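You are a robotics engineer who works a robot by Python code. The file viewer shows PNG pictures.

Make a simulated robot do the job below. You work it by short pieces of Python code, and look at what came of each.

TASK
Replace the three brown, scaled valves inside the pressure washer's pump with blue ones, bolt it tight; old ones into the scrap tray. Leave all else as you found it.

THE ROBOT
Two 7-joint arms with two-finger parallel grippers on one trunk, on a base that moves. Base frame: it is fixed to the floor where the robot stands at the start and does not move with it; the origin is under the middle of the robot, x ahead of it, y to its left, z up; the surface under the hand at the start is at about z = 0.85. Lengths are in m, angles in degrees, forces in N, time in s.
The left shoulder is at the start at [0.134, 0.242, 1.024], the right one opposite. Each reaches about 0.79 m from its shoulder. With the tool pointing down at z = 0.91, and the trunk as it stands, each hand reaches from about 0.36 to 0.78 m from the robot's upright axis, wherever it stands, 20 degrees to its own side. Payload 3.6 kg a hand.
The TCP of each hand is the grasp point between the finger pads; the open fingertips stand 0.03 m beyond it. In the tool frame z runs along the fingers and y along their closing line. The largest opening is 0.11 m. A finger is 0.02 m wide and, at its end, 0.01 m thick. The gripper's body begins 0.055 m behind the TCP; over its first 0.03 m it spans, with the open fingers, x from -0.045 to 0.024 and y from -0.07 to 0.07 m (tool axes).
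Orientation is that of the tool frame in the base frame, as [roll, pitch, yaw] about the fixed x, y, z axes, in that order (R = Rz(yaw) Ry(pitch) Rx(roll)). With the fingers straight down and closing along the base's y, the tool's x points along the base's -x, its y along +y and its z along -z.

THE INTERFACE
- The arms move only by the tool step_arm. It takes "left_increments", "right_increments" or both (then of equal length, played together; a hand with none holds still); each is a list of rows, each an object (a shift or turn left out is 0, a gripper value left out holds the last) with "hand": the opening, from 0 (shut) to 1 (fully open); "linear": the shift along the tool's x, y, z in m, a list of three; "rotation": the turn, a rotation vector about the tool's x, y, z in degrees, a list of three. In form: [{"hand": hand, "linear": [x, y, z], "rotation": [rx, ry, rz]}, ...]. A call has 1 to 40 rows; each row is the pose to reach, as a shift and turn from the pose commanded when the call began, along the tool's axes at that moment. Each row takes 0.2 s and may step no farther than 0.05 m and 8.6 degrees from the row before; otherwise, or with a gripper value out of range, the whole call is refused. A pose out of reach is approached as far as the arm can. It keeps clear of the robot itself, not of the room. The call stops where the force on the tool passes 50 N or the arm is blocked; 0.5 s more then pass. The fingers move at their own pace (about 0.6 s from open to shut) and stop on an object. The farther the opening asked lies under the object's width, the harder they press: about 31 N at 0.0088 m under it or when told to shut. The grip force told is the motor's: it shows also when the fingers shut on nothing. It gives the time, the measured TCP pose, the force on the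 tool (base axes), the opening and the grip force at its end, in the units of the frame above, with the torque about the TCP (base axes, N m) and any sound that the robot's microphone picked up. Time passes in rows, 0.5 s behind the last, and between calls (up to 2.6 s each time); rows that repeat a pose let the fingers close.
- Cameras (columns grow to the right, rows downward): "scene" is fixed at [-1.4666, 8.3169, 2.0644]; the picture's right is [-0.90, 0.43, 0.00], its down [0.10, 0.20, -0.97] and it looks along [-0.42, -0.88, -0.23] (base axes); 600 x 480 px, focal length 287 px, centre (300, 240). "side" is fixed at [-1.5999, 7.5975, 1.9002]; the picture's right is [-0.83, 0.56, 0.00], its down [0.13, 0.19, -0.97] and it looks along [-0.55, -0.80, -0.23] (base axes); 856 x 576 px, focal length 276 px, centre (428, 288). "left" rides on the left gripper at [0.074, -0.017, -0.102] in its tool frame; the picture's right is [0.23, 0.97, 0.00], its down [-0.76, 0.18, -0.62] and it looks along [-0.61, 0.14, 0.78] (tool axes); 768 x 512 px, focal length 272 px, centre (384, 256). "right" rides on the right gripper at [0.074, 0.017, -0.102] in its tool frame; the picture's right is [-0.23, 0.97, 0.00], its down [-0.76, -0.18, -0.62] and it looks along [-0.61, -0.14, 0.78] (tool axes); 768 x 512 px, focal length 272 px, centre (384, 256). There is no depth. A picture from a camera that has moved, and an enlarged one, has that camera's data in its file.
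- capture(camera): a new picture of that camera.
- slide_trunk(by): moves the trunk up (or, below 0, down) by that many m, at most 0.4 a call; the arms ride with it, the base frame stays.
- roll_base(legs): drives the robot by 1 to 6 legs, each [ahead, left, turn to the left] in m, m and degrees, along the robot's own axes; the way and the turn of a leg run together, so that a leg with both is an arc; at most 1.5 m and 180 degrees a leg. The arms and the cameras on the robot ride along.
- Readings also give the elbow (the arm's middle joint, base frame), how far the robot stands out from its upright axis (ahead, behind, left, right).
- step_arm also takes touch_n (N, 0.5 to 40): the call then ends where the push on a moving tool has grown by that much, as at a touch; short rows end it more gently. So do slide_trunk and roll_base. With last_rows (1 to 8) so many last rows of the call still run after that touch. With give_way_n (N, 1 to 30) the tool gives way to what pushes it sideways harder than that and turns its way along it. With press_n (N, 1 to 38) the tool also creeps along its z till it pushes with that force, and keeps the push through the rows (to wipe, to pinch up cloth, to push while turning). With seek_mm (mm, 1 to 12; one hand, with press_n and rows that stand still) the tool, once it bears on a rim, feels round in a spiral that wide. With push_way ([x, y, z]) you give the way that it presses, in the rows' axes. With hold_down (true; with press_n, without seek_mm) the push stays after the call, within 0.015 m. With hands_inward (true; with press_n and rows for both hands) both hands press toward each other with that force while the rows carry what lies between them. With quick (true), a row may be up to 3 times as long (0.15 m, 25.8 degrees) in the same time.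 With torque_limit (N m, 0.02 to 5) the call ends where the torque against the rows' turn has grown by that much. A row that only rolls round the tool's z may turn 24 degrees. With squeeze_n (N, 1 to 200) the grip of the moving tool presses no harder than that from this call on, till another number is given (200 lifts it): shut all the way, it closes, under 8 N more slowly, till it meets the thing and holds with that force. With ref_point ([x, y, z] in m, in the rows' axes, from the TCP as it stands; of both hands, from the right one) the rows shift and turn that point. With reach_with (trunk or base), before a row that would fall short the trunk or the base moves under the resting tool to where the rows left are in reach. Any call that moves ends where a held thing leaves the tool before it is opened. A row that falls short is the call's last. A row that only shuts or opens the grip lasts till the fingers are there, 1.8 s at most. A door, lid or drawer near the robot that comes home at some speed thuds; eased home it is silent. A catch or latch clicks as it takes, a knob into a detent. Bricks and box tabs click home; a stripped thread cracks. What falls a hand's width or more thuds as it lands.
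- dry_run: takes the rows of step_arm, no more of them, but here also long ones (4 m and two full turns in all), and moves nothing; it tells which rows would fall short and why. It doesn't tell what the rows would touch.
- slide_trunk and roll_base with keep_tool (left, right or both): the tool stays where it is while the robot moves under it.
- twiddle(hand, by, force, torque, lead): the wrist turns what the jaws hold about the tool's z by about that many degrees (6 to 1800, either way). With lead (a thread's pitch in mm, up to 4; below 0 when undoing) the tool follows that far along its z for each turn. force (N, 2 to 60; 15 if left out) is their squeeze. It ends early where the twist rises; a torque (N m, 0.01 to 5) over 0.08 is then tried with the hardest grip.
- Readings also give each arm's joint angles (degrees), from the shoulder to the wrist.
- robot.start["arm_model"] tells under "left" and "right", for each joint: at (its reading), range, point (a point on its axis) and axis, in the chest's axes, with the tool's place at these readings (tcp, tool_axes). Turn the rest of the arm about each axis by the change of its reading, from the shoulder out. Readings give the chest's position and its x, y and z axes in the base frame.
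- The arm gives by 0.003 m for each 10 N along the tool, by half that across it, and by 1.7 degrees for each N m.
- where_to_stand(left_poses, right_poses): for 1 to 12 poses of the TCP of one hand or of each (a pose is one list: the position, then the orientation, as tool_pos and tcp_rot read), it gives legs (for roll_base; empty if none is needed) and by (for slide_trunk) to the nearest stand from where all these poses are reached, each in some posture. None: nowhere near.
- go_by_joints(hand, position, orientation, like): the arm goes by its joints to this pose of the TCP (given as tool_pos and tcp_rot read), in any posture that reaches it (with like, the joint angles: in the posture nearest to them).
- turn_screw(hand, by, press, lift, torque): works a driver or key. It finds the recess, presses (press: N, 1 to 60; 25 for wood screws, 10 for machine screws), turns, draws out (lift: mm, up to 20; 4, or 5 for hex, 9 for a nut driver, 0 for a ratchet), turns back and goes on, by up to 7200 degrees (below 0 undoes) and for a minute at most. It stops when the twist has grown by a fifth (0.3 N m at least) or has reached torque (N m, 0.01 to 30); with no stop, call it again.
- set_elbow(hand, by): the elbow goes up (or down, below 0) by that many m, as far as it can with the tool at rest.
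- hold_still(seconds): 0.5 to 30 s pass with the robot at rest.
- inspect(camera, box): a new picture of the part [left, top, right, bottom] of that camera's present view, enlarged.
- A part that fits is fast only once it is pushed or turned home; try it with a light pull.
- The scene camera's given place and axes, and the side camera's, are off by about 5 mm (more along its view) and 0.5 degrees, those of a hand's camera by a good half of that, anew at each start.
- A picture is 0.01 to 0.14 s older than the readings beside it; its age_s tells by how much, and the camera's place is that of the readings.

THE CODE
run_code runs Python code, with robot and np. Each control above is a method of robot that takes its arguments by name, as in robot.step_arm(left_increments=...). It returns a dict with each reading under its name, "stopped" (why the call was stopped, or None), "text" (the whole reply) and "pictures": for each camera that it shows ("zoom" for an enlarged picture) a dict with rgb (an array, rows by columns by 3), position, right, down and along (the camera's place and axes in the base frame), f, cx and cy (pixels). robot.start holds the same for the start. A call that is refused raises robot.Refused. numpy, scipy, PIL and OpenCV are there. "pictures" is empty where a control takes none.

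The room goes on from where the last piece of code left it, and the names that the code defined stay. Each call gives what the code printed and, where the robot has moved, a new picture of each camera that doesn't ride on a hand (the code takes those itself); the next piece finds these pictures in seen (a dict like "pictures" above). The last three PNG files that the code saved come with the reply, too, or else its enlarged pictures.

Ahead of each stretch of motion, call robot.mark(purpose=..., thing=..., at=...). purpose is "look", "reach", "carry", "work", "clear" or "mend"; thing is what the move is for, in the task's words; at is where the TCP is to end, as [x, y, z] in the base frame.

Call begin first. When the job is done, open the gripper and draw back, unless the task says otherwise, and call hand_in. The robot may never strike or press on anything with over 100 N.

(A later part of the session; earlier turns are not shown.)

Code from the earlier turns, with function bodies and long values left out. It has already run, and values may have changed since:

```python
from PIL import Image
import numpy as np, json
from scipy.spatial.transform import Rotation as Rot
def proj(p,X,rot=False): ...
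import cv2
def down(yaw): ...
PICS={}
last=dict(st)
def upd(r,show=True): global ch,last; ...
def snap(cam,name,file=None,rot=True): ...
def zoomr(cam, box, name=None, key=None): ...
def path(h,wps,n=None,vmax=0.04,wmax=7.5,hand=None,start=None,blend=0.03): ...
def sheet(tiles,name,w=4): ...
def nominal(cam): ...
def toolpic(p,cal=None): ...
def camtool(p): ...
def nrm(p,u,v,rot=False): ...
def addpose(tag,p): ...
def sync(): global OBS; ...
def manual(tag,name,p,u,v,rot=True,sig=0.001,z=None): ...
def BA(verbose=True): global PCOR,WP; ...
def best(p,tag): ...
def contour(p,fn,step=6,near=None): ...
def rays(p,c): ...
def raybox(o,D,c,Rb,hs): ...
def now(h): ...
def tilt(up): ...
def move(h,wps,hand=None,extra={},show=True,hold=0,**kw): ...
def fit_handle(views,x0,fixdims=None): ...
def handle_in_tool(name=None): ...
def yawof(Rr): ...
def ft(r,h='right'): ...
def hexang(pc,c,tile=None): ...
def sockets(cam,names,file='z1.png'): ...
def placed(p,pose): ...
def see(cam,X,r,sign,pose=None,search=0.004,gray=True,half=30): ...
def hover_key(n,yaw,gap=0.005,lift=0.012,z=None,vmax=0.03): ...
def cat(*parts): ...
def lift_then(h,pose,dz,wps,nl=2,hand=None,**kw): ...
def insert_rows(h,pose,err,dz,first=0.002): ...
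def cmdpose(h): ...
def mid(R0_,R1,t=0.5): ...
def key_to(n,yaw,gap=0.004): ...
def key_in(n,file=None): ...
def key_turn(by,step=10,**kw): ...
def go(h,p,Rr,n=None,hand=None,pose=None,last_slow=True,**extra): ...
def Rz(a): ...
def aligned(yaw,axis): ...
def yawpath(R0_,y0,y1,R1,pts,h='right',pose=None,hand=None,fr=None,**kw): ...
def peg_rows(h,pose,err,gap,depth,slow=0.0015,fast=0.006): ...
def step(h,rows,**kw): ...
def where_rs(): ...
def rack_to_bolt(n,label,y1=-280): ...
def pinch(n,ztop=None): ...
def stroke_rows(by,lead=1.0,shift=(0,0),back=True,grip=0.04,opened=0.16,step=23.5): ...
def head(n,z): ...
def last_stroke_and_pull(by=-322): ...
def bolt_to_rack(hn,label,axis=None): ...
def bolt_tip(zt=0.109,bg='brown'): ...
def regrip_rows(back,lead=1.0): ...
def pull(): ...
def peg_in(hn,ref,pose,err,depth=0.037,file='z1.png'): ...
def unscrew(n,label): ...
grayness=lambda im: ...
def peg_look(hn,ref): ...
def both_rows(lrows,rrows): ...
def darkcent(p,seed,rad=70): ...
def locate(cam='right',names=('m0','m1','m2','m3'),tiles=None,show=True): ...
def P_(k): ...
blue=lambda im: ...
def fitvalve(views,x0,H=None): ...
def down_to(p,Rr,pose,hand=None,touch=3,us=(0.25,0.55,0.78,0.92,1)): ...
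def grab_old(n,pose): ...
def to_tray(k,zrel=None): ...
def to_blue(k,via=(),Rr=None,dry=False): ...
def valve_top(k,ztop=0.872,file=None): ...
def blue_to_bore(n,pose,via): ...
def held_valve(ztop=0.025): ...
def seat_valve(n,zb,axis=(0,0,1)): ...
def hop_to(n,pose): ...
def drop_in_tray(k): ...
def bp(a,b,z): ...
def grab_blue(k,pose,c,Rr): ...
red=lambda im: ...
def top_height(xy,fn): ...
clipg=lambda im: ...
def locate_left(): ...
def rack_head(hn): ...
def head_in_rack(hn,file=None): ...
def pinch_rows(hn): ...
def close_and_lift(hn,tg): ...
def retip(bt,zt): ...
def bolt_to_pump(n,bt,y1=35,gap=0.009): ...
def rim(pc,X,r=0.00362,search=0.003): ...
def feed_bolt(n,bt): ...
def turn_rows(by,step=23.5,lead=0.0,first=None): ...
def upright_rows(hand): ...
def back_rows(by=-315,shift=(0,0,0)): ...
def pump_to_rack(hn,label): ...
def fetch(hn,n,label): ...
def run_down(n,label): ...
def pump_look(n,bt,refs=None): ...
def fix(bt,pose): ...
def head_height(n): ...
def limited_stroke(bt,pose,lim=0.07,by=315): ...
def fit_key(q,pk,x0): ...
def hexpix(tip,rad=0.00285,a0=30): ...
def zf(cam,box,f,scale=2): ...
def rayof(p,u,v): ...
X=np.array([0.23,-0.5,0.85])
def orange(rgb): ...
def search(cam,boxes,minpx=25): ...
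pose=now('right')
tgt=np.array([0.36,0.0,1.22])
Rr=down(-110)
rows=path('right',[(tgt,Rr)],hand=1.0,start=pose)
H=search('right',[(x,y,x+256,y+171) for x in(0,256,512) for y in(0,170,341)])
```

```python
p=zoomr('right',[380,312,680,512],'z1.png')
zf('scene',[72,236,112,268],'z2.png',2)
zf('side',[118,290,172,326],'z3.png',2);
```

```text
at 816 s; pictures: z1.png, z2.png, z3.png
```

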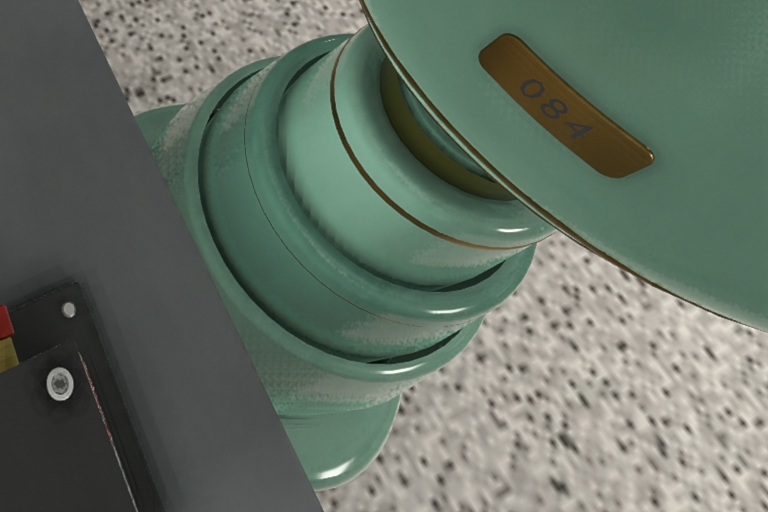

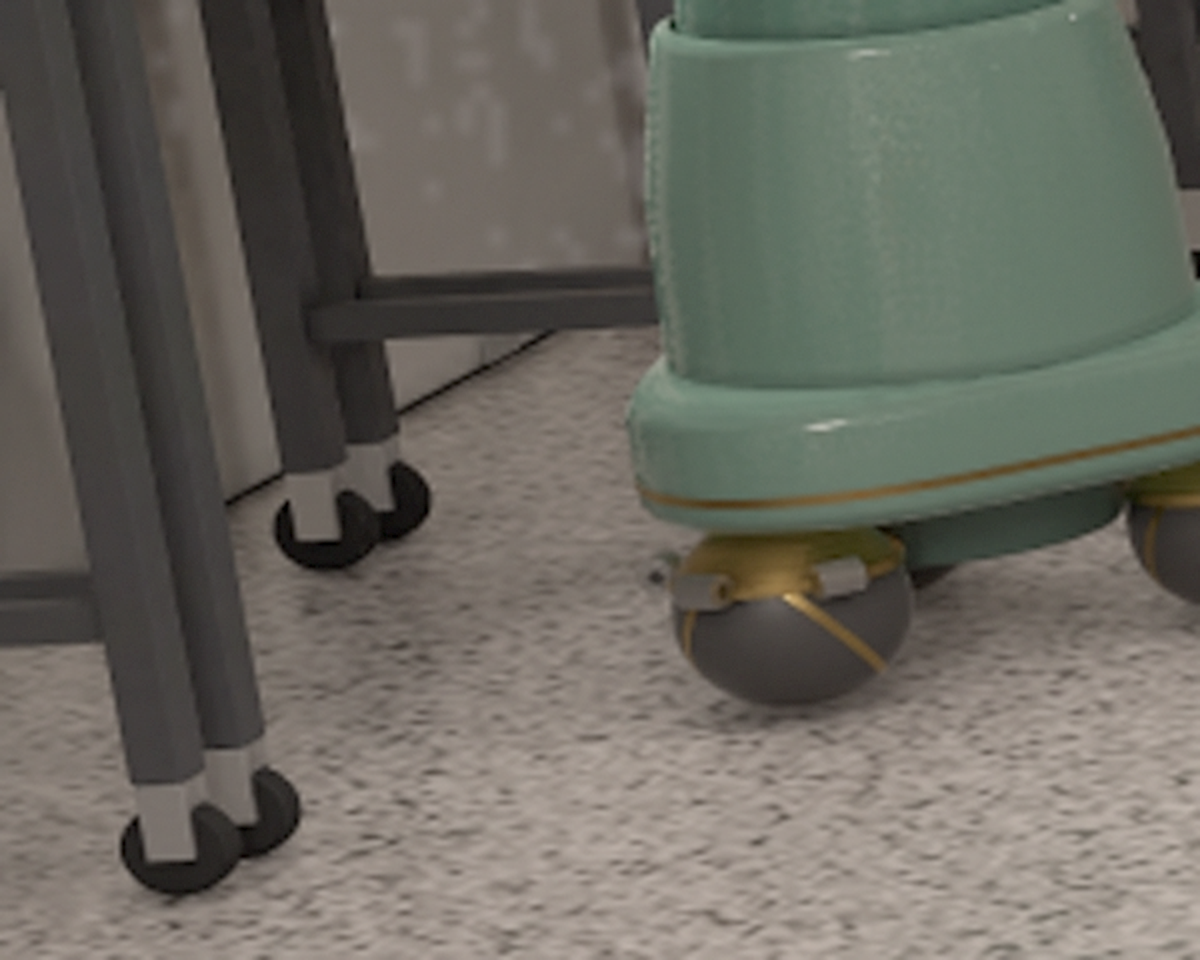

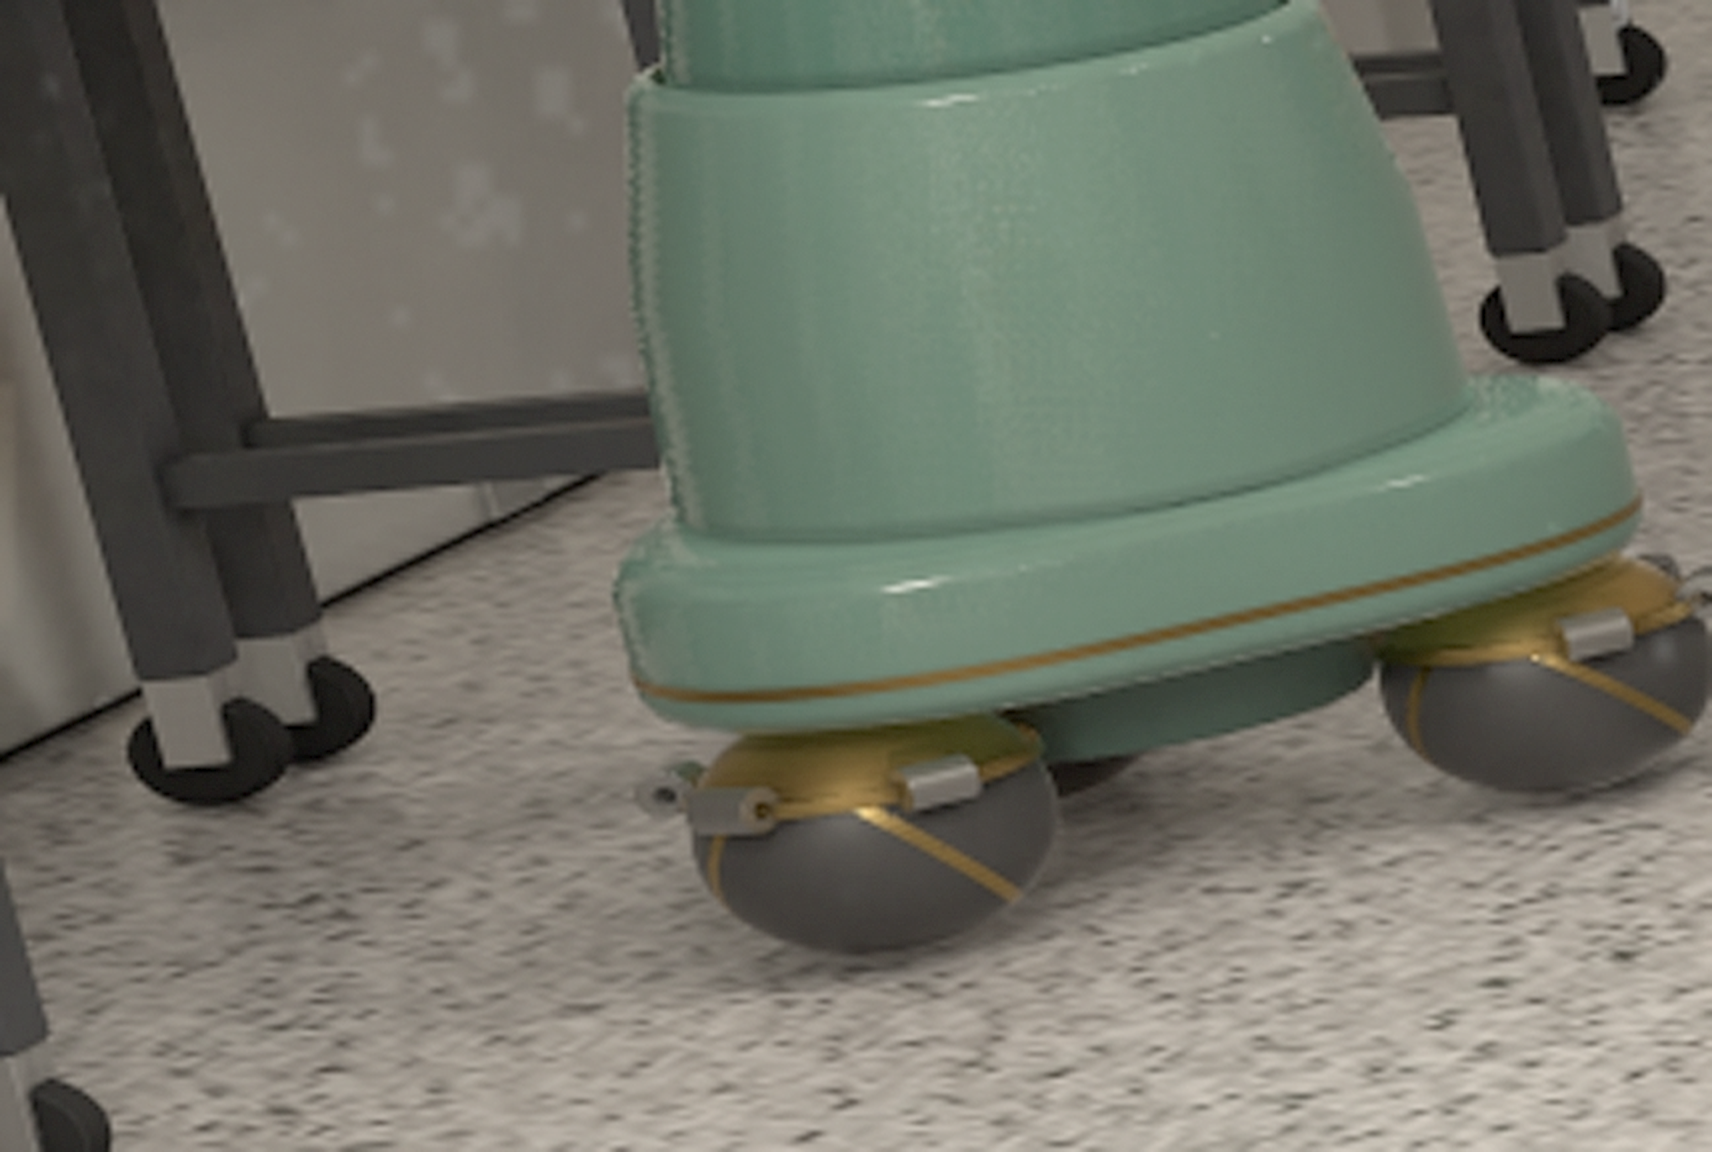

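```python
def rpy(Rr): return Rot.from_matrix(Rr).as_euler('xyz',degrees=True).tolist()
for P in ([0.25,-0.15,0.03],[0.4,-0.2,0.03]):
  for yaw in (0,-90,90,180):
    w=robot.where_to_stand(right_poses=[P+rpy(down(yaw))])
    print(P,yaw,w['text'] if isinstance(w,dict) else w)
print(robot.start['text'])
print(robot.start['arm_model']['right'])
print(last['text'])
```

```text
[0.25, -0.15, 0.03] 0 legs: None
by: None
[0.25, -0.15, 0.03] -90 legs: None
by: None
[0.25, -0.15, 0.03] 90 legs: None
by: None
[0.25, -0.15, 0.03] 180 legs: None
by: None
[0.4, -0.2, 0.03] 0 legs: None
by: None
[0.4, -0.2, 0.03] -90 legs: None
by: None
[0.4, -0.2, 0.03] 90 legs: None
by: None
[0.4, -0.2, 0.03] 180 legs: None
by: None
clock: 0.0
left_tool_pos: [0.2943, 0.1857, 1.2153]
left_tcp_rot: [-179.9, -0.1, -179.9]
left_contact_force: [-0.1, 1.4, -0.6]
left_wrist_torque: [0.02, -0.03, -0.03]
left_grip_width: 0.1101
left_grip_force: 0.1
left_joint angles: [169.6, 41.2, -81.6, 103.5, -100.3, 163.3, -170.0]
left_elbow: [0.2522, 0.4279, 1.2492]
right_tool_pos: [0.4044, -0.0778, 1.1192]
right_tcp_rot: [179.9, -0.1, -179.9]
right_contact_force: [-0.1, -0.2, 0.6]
right_wrist_torque: [-0.03, -0.01, 0.02]
right_grip_width: 0.1101
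right_grip_force: 0.1
right_joint angles: [152.0, 25.5, -85.8, 101.5, -92.2, 128.5, -143.5]
right_elbow: [0.3454, -0.3495, 1.2291]
trunk travel left (down, up): [-0.144, 0.619]
robot x, y, heading: [-0.0006, -0.0018, 0.1]
stands out: [0.462, 0.27, 0.493, 0.409]
chest position: [0.1157, -0.0003, 1.0298]
chest axes: [[0.947, 0.0, -0.3211], [0.0, 1.0, -0.0001], [0.3211, 0.0, 0.947]]
{'at': [151.98, 25.54, -85.83, 101.53, -92.23, 128.54, -143.52], 'range': [[-66.0, 170.0], [-23.0, 147.0], [-147.0, 147.0], [2.0, 144.0], [-164.0, 164.0], [-164.0, 164.0], [-172.0, 172.0]], 'point': [[0.0193, -0.1737, 0.0001], [0.0193, -0.2418, 0.0001], [0.0589, -0.2821, 0.0747], [0.1554, -0.35, 0.2608], [0.173, -0.2679, 0.3086], [0.1828, -0.0784, 0.3569], [0.2004, -0.0784, 0.3048]], 'axis': [[0.0, -1.0, 0.0], [0.883, 0.0, -0.4693], [0.4235, -0.4311, 0.7967], [-0.8954, -0.0656, 0.4404], [0.0502, 0.9679, 0.2463], [-0.3275, 0.6963, -0.6387], [0.3205, 0.0002, -0.9473]], 'slides': [False, False, False, False, False, False, False], 'tcp': [0.2437, -0.0783, 0.1769], 'tool_axes': [[-0.9473, -0.0001, -0.3205], [-0.0001, 1.0, 0.0001], [0.3205, 0.0002, -0.9473]]}
clock: 816.0
left_tool_pos: [0.4176, 0.4288, 1.0878]
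left_tcp_rot: [-179.8, 0.0, -101.9]
left_contact_force: [-0.5, 0.3, 1.2]
left_wrist_torque: [0.0, -0.02, -0.01]
left_grip_width: 0.0769
left_grip_force: 0.0
left_joint angles: [106.1, 66.5, -113.6, 115.4, -117.8, 92.2, -81.5]
left_elbow: [0.208, 0.6151, 1.3435]
right_tool_pos: [0.3613, -0.0013, 1.2199]
right_tcp_rot: [-179.9, -0.3, 70.0]
right_contact_force: [-0.2, -0.5, 0.0]
right_wrist_torque: [0.01, -0.01, 0.02]
right_grip_width: 0.1092
right_grip_force: 0.0
right_joint angles: [119.3, 32.8, -100.3, 121.8, -99.2, 98.7, -14.6]
right_elbow: [0.3132, -0.2859, 1.4346]
right joints allow a turn about the tool's z of: [190.0, -150.0]
trunk travel left (down, up): [-0.434, 0.329]
robot x, y, heading: [0.0209, 0.102, -0.2]
stands out: [0.458, 0.294, 0.589, 0.451]
chest position: [0.0396, 0.1002, 1.3199]
chest axes: [[0.9985, 0.0013, -0.055], [-0.0013, 1.0, -0.0001], [0.055, 0.0001, 0.9985]]
stops so far: 1, the hardest at 69 N
at 816 s; pictures: scene, side
```

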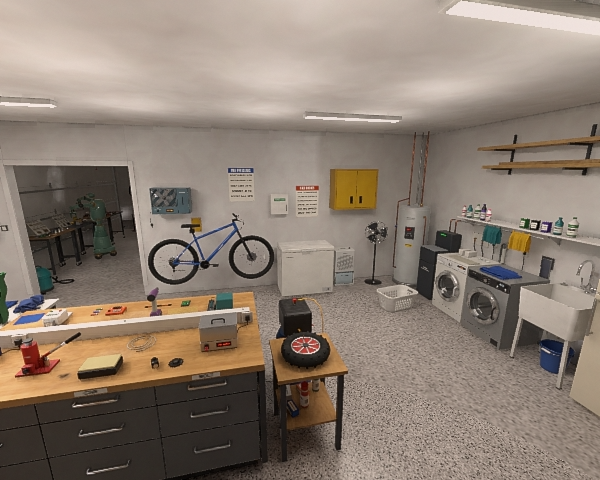

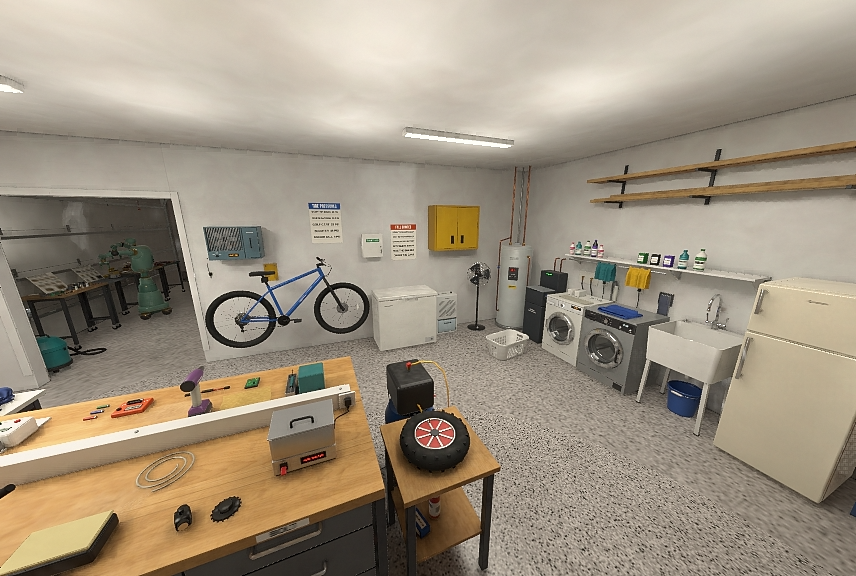

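```python
robot.mark(purpose='mend',thing='find the dropped hex key on the floor',at=[0.01,0.0,1.22])
r=upd(robot.roll_base(legs=[[-0.35,0,0]]),False); print(r['text'])
snap('right','find2','r.png')
H=search('right',[(x,y,x+256,y+171) for x in(0,256,512) for y in(0,170,341)])
zf('side',[118,290,172,326],'z3.png',1);
```

```text
clock: 818.6
left_tool_pos: [0.0743, 0.4292, 1.0874]
left_tcp_rot: [-179.9, 0.0, -101.8]
left_contact_force: [-0.3, 0.1, -0.4]
left_wrist_torque: [0.0, -0.03, 0.01]
left_grip_width: 0.0769
left_grip_force: 0.0
left_joint angles: [106.2, 66.5, -113.6, 115.4, -117.8, 92.2, -81.5]
left_elbow: [-0.1373, 0.6207, 1.3415]
right_tool_pos: [0.0169, -0.0008, 1.2207]
right_tcp_rot: [-179.9, -0.2, 70.0]
right_contact_force: [-1.0, 0.0, 0.3]
right_wrist_torque: [0.0, 0.0, 0.02]
right_grip_width: 0.1092
right_grip_force: 0.0
right_joint angles: [119.3, 32.7, -100.3, 121.7, -99.2, 98.8, -14.4]
right_elbow: [-0.03, -0.2867, 1.438]
trunk travel left (down, up): [-0.434, 0.329]
robot x, y, heading: [-0.3208, 0.1021, 0.3]
stands out: [0.457, 0.315, 0.589, 0.45]
chest position: [-0.3032, 0.0998, 1.3204]
chest axes: [[0.9985, 0.003, -0.054], [-0.003, 1.0, -0.0001], [0.054, 0.0003, 0.9985]]
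stops so far: 1, the hardest at 69 N
right px 585 216 n 1211 floor [ 0.57 -1.17  0.01] bench [ 0.24 -0.37  0.86]
right px 748 363 n 148 floor [ 1.55 -3.6   0.01] bench [ 0.58 -1.23  0.86]
right px 737 376 n 115 floor [ 1.49 -3.83  0.01] bench [ 0.57 -1.31  0.86]
at 819 s; pictures: scene, side, r.png, z3.png
```

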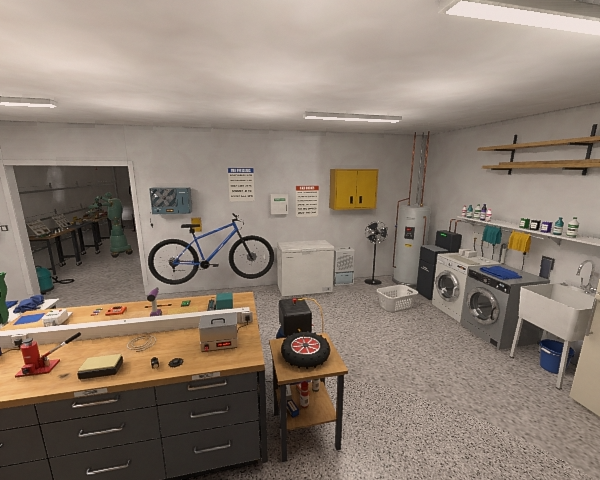

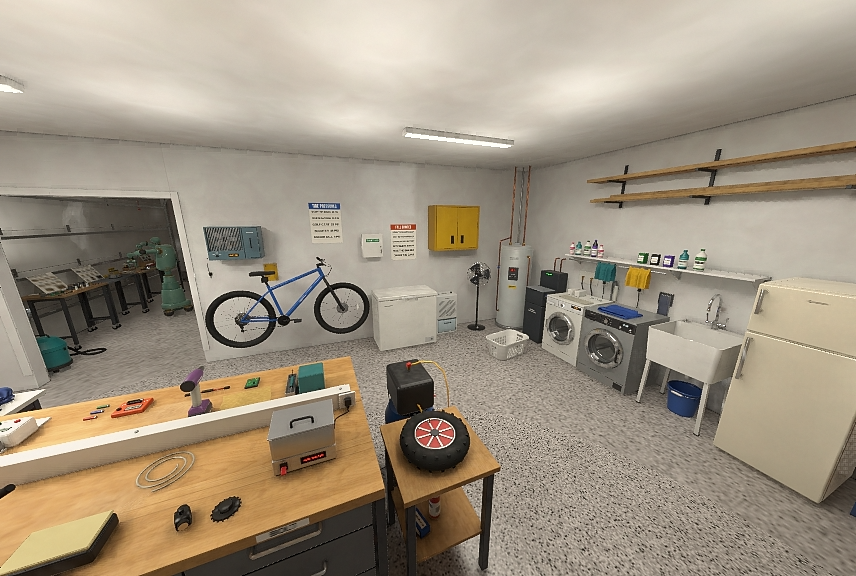

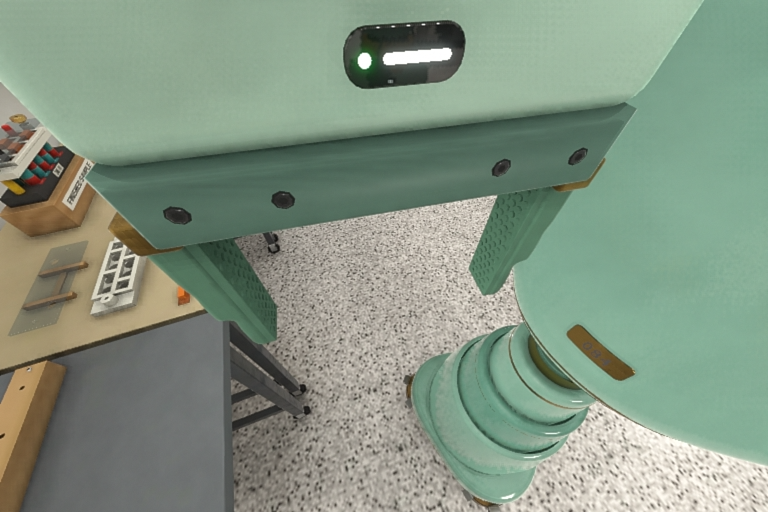

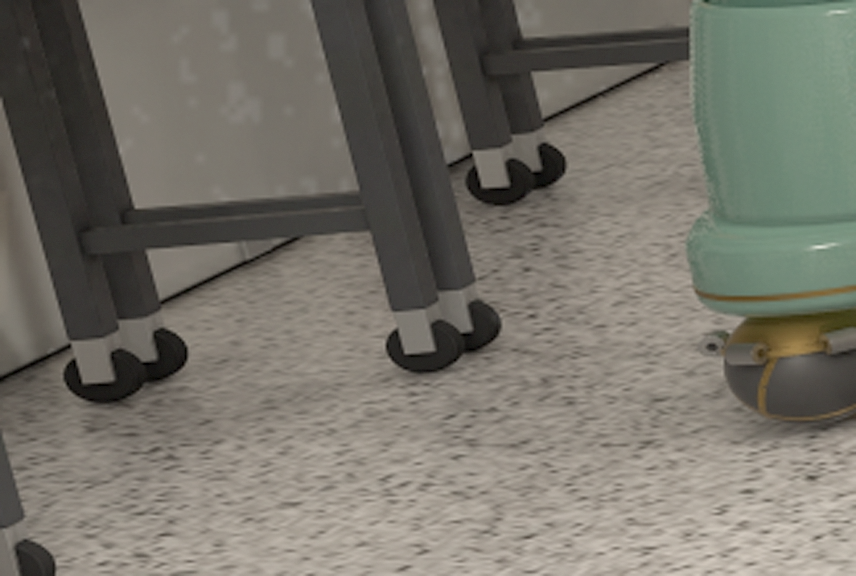

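```python
snap('left','find2l','l.png')
H=search('left',[(x,y,x+256,y+171) for x in(0,256,512) for y in(0,170,341)])
zf('side',[90,255,144,291],'z1.png',2)
zf('side',[125,235,215,295],'z2.png',2);
```

```text
left px 156 270 n 38 floor [1.37 1.43 0.01] bench [0.44 0.65 0.86]
left px 744 394 n 302 floor [-3.29  2.83  0.01] bench [-0.87  1.04  0.86]
left px 640 401 n 261 floor [-2.43  2.99  0.01] bench [-0.62  1.09  0.86]
left px 687 444 n 258 floor [-3.7   4.12  0.01] bench [-0.98  1.41  0.86]
left px 684 479 n 197 floor [-4.75  5.64  0.01] bench [-1.27  1.83  0.86]
at 819 s; pictures: l.png, z1.png, z2.png
```

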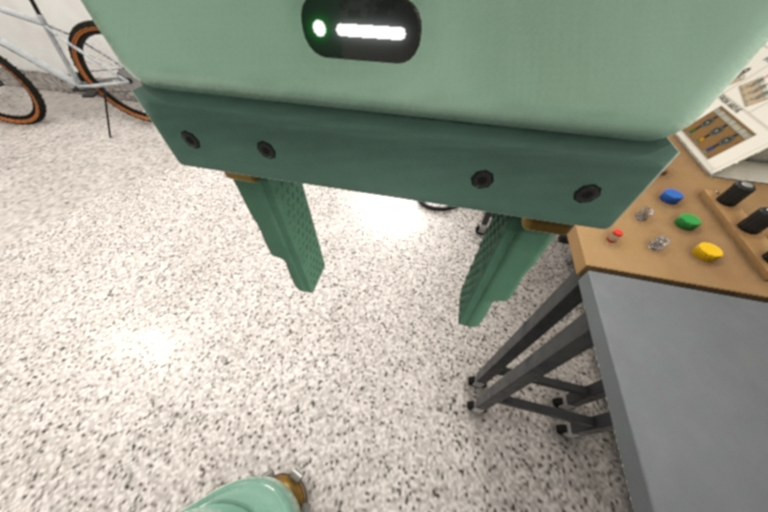

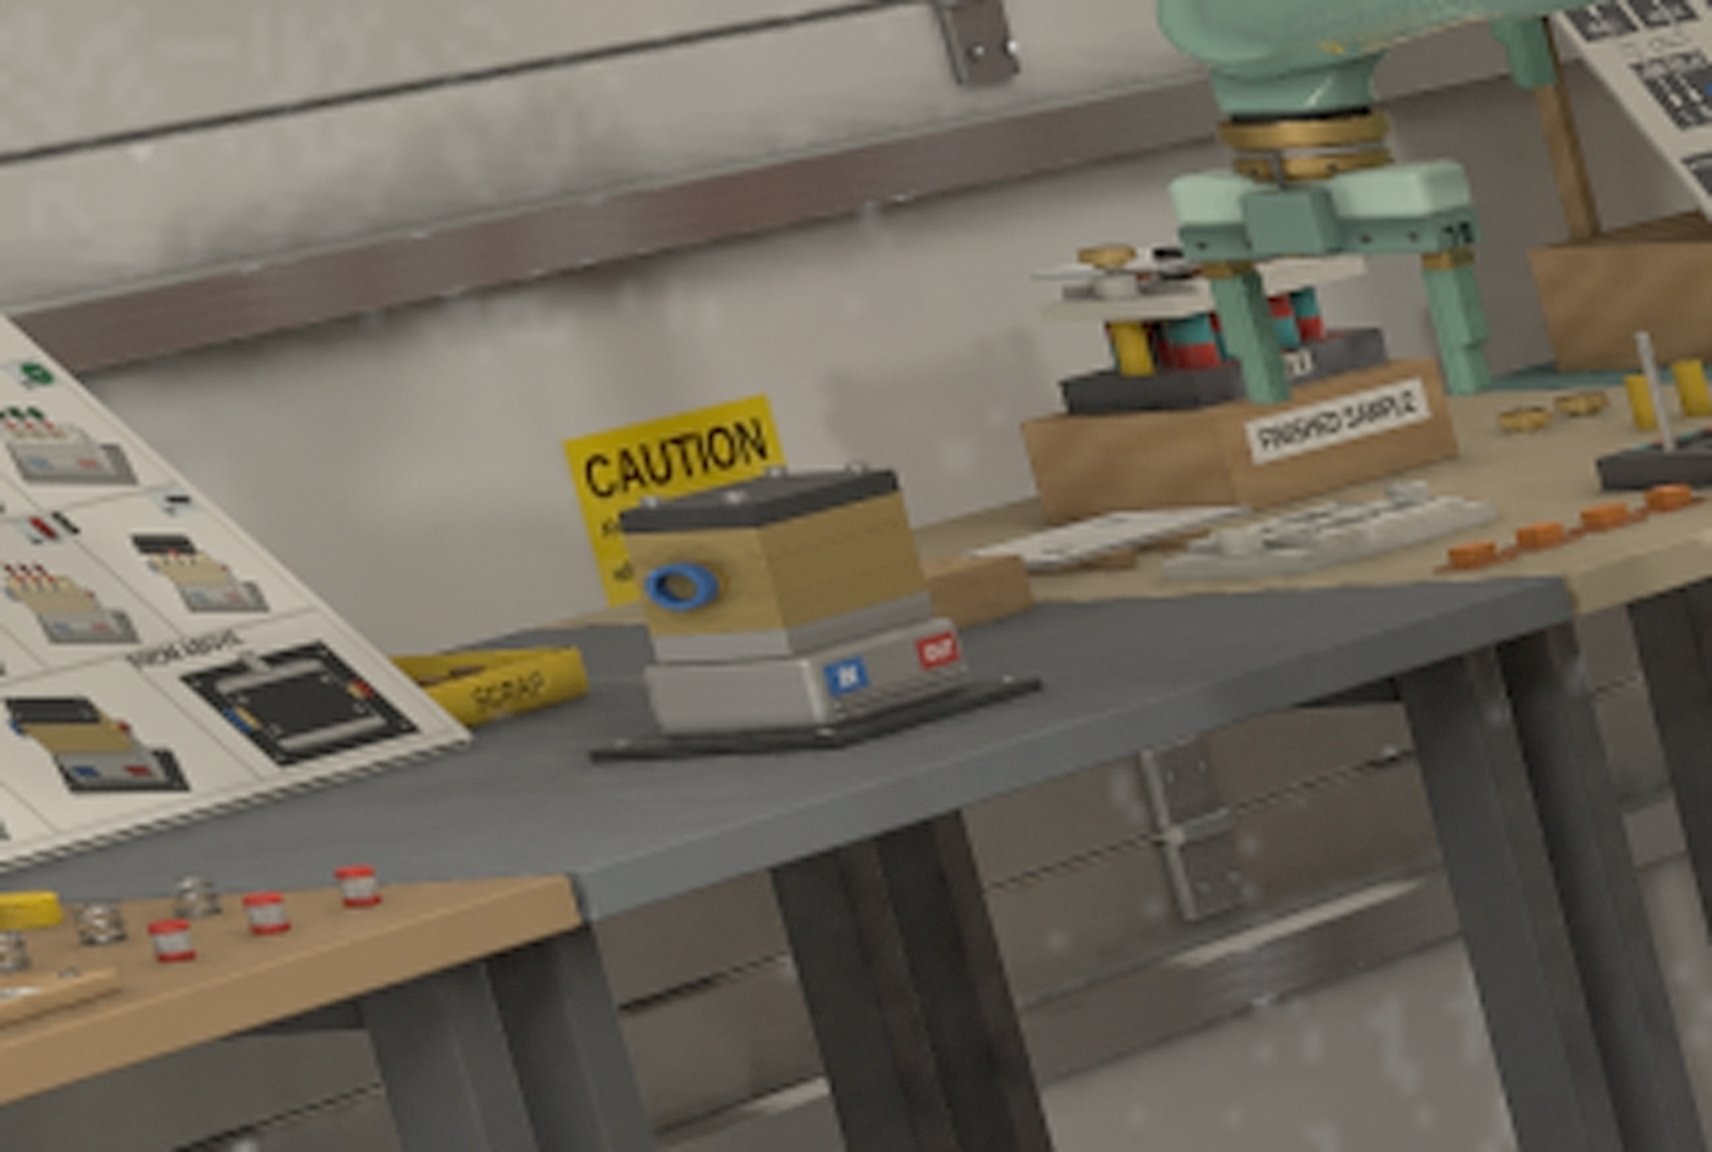

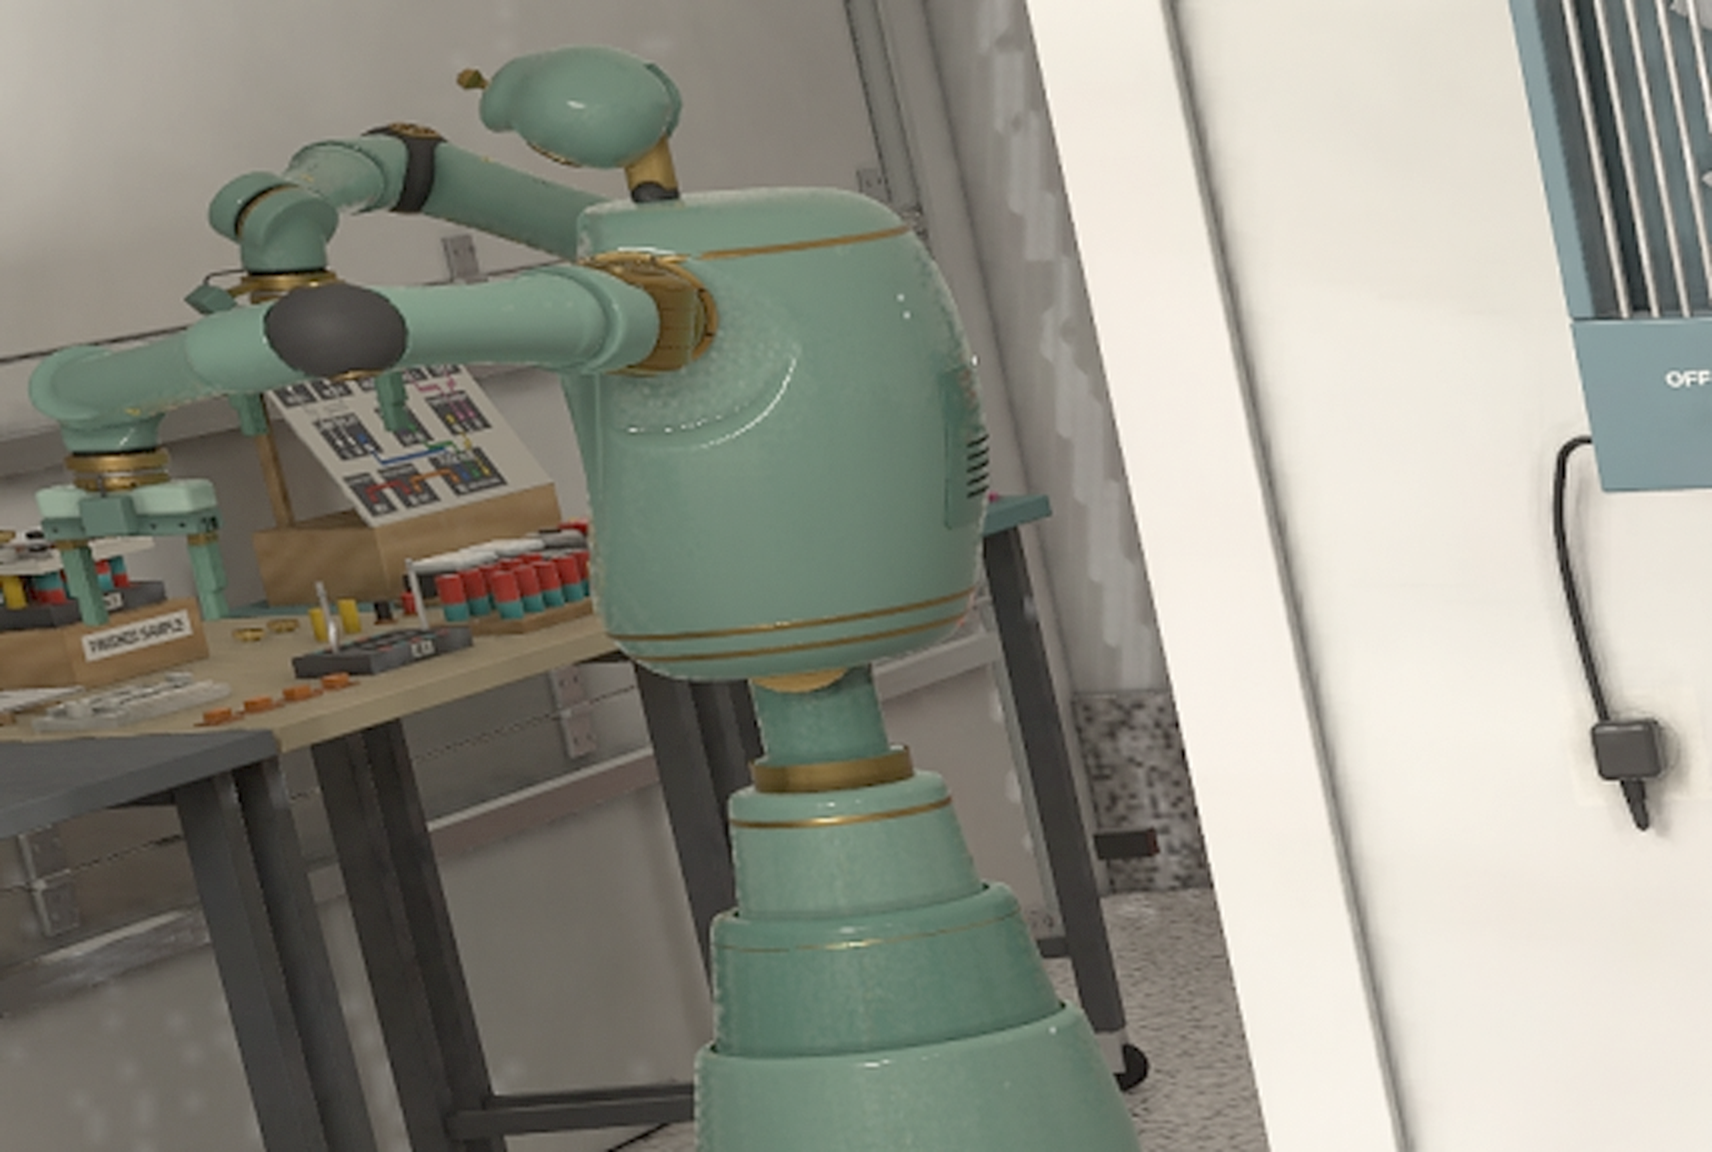

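```python
def topview(p,z,xr,yr,res=0.002):
    xs=np.arange(xr[1],xr[0],-res); ys=np.arange(yr[1],yr[0],-res)
    X,Y=np.meshgrid(xs,ys,indexing='ij'); P=np.stack([X,Y,np.full_like(X,z)],-1)-np.array(p['position'])
    w=P@np.array(p['along']); u=p['cx']+p['f']*(P@np.array(p['right']))/np.maximum(w,1e-6); v=p['cy']+p['f']*(P@np.array(p['down']))/np.maximum(w,1e-6)
    im=cv2.remap(np.asarray(p['rgb']).astype(np.uint8),u.astype(np.float32),v.astype(np.float32),cv2.INTER_LINEAR,borderValue=(0,0,120))
    im[w<=0]=(0,0,120)
    for x in np.arange(np.ceil(xr[0]*10)/10,xr[1],0.1): cv2.putText(im,'%.1f'%x,(0,int((xr[1]-x)/res)),0,0.35,(255,255,0),1)
    for y in np.arange(np.ceil(yr[0]*10)/10,yr[1],0.1): cv2.putText(im,'%.1f'%y,(int((yr[1]-y)/res),10),0,0.35,(255,255,0),1)
    return im
ims=[topview(PICS[k],0.85,(0.15,0.95),(-0.5,0.7)) for k in('drop_r','find1','drop_l','R2')]
Image.fromarray(np.vstack([np.hstack(ims[:2]),np.hstack(ims[2:])])).save('z1.png')
```

```text
at 819 s; pictures: z1.png
```

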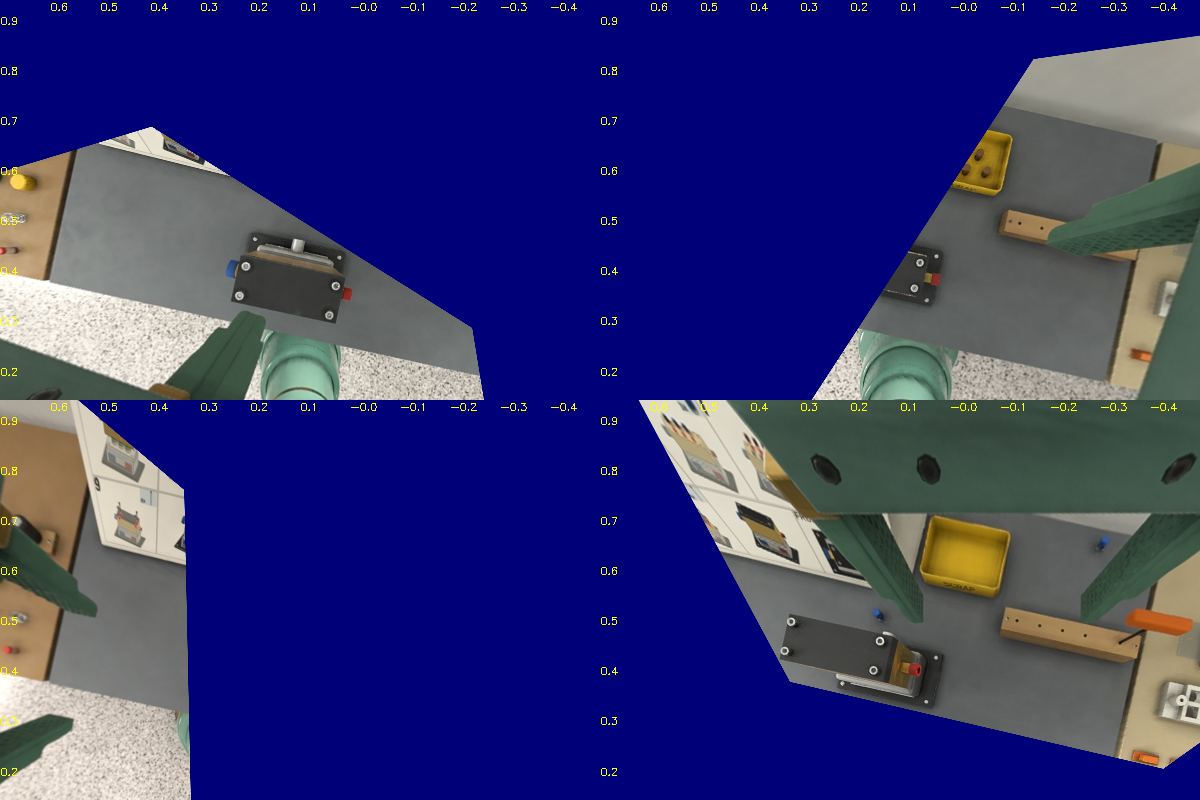

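```python
robot.mark(purpose='mend',thing='find the dropped hex key behind the pump',at=[0.48,-0.13,1.13])
r=upd(robot.roll_base(legs=[[0.341,0,0]]),False); print(r['robot x, y, heading'],r.get('stopped'))
pose=now('right'); tgt=np.array([0.48,-0.13,1.13])
Rr=down(80)@Rot.from_euler('y',-12,degrees=True).as_matrix(); print(Rr[:,2])
rows=path('right',[(0.5*(pose[0]+tgt)+[0,0,0.01],down(165)),(tgt,Rr)],start=pose,wmax=8.0); print(len(rows),robot.dry_run(right_increments=rows)['text'])
r=step('right',rows)
snap('right','find3','r.png')
H=search('right',[(x,y,x+256,y+171) for x in(0,256,512) for y in(0,170,341)])
```

```text
[0.0143, 0.1021, 0.2] None
[ 0.0361  0.2048 -0.9781]
23 every row is in reach
z 1.1303 yaw 79.9 F [-0.2, 0.3, -0.1] T [-0.01, -0.03, 0.01] q7 122 w 0.1092   | off mm [0.4 1.1 0.6] deg [ 0.18 -0.05 -0.11]
at 828 s; pictures: scene, side, r.png
```

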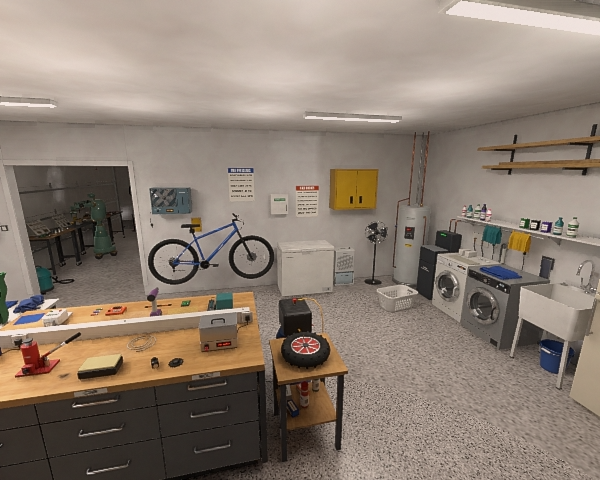

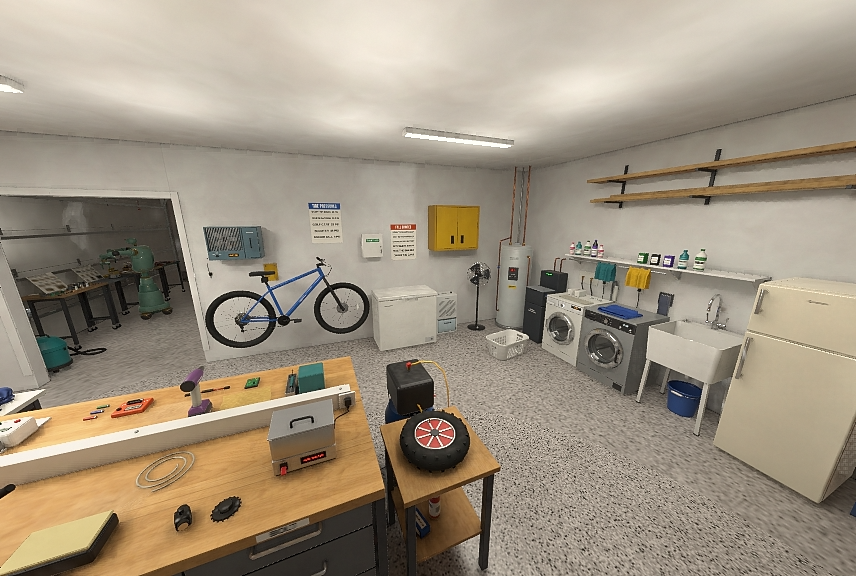

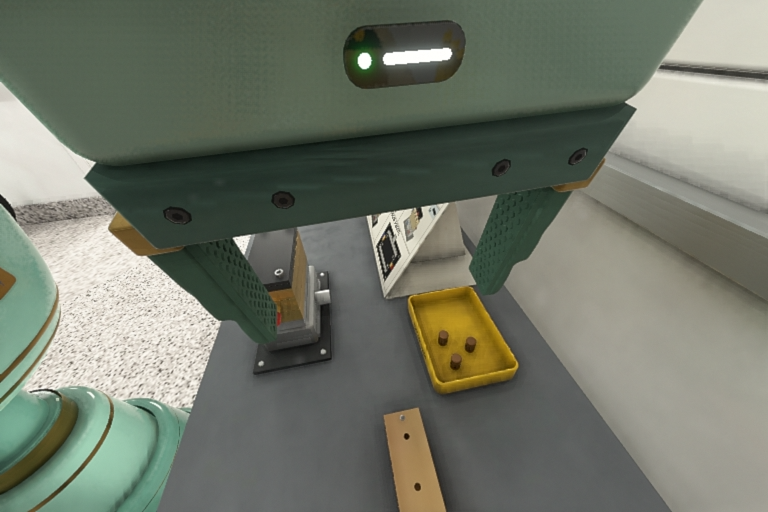

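```python
zf('side',[10,255,153,351],'z1.png',2)
zf('side',[10,300,153,396],'z2.png',2)
p=zoomr('right',[400,160,580,300],'z3.png')
```

```text
at 828 s; pictures: z1.png, z2.png, z3.png
```

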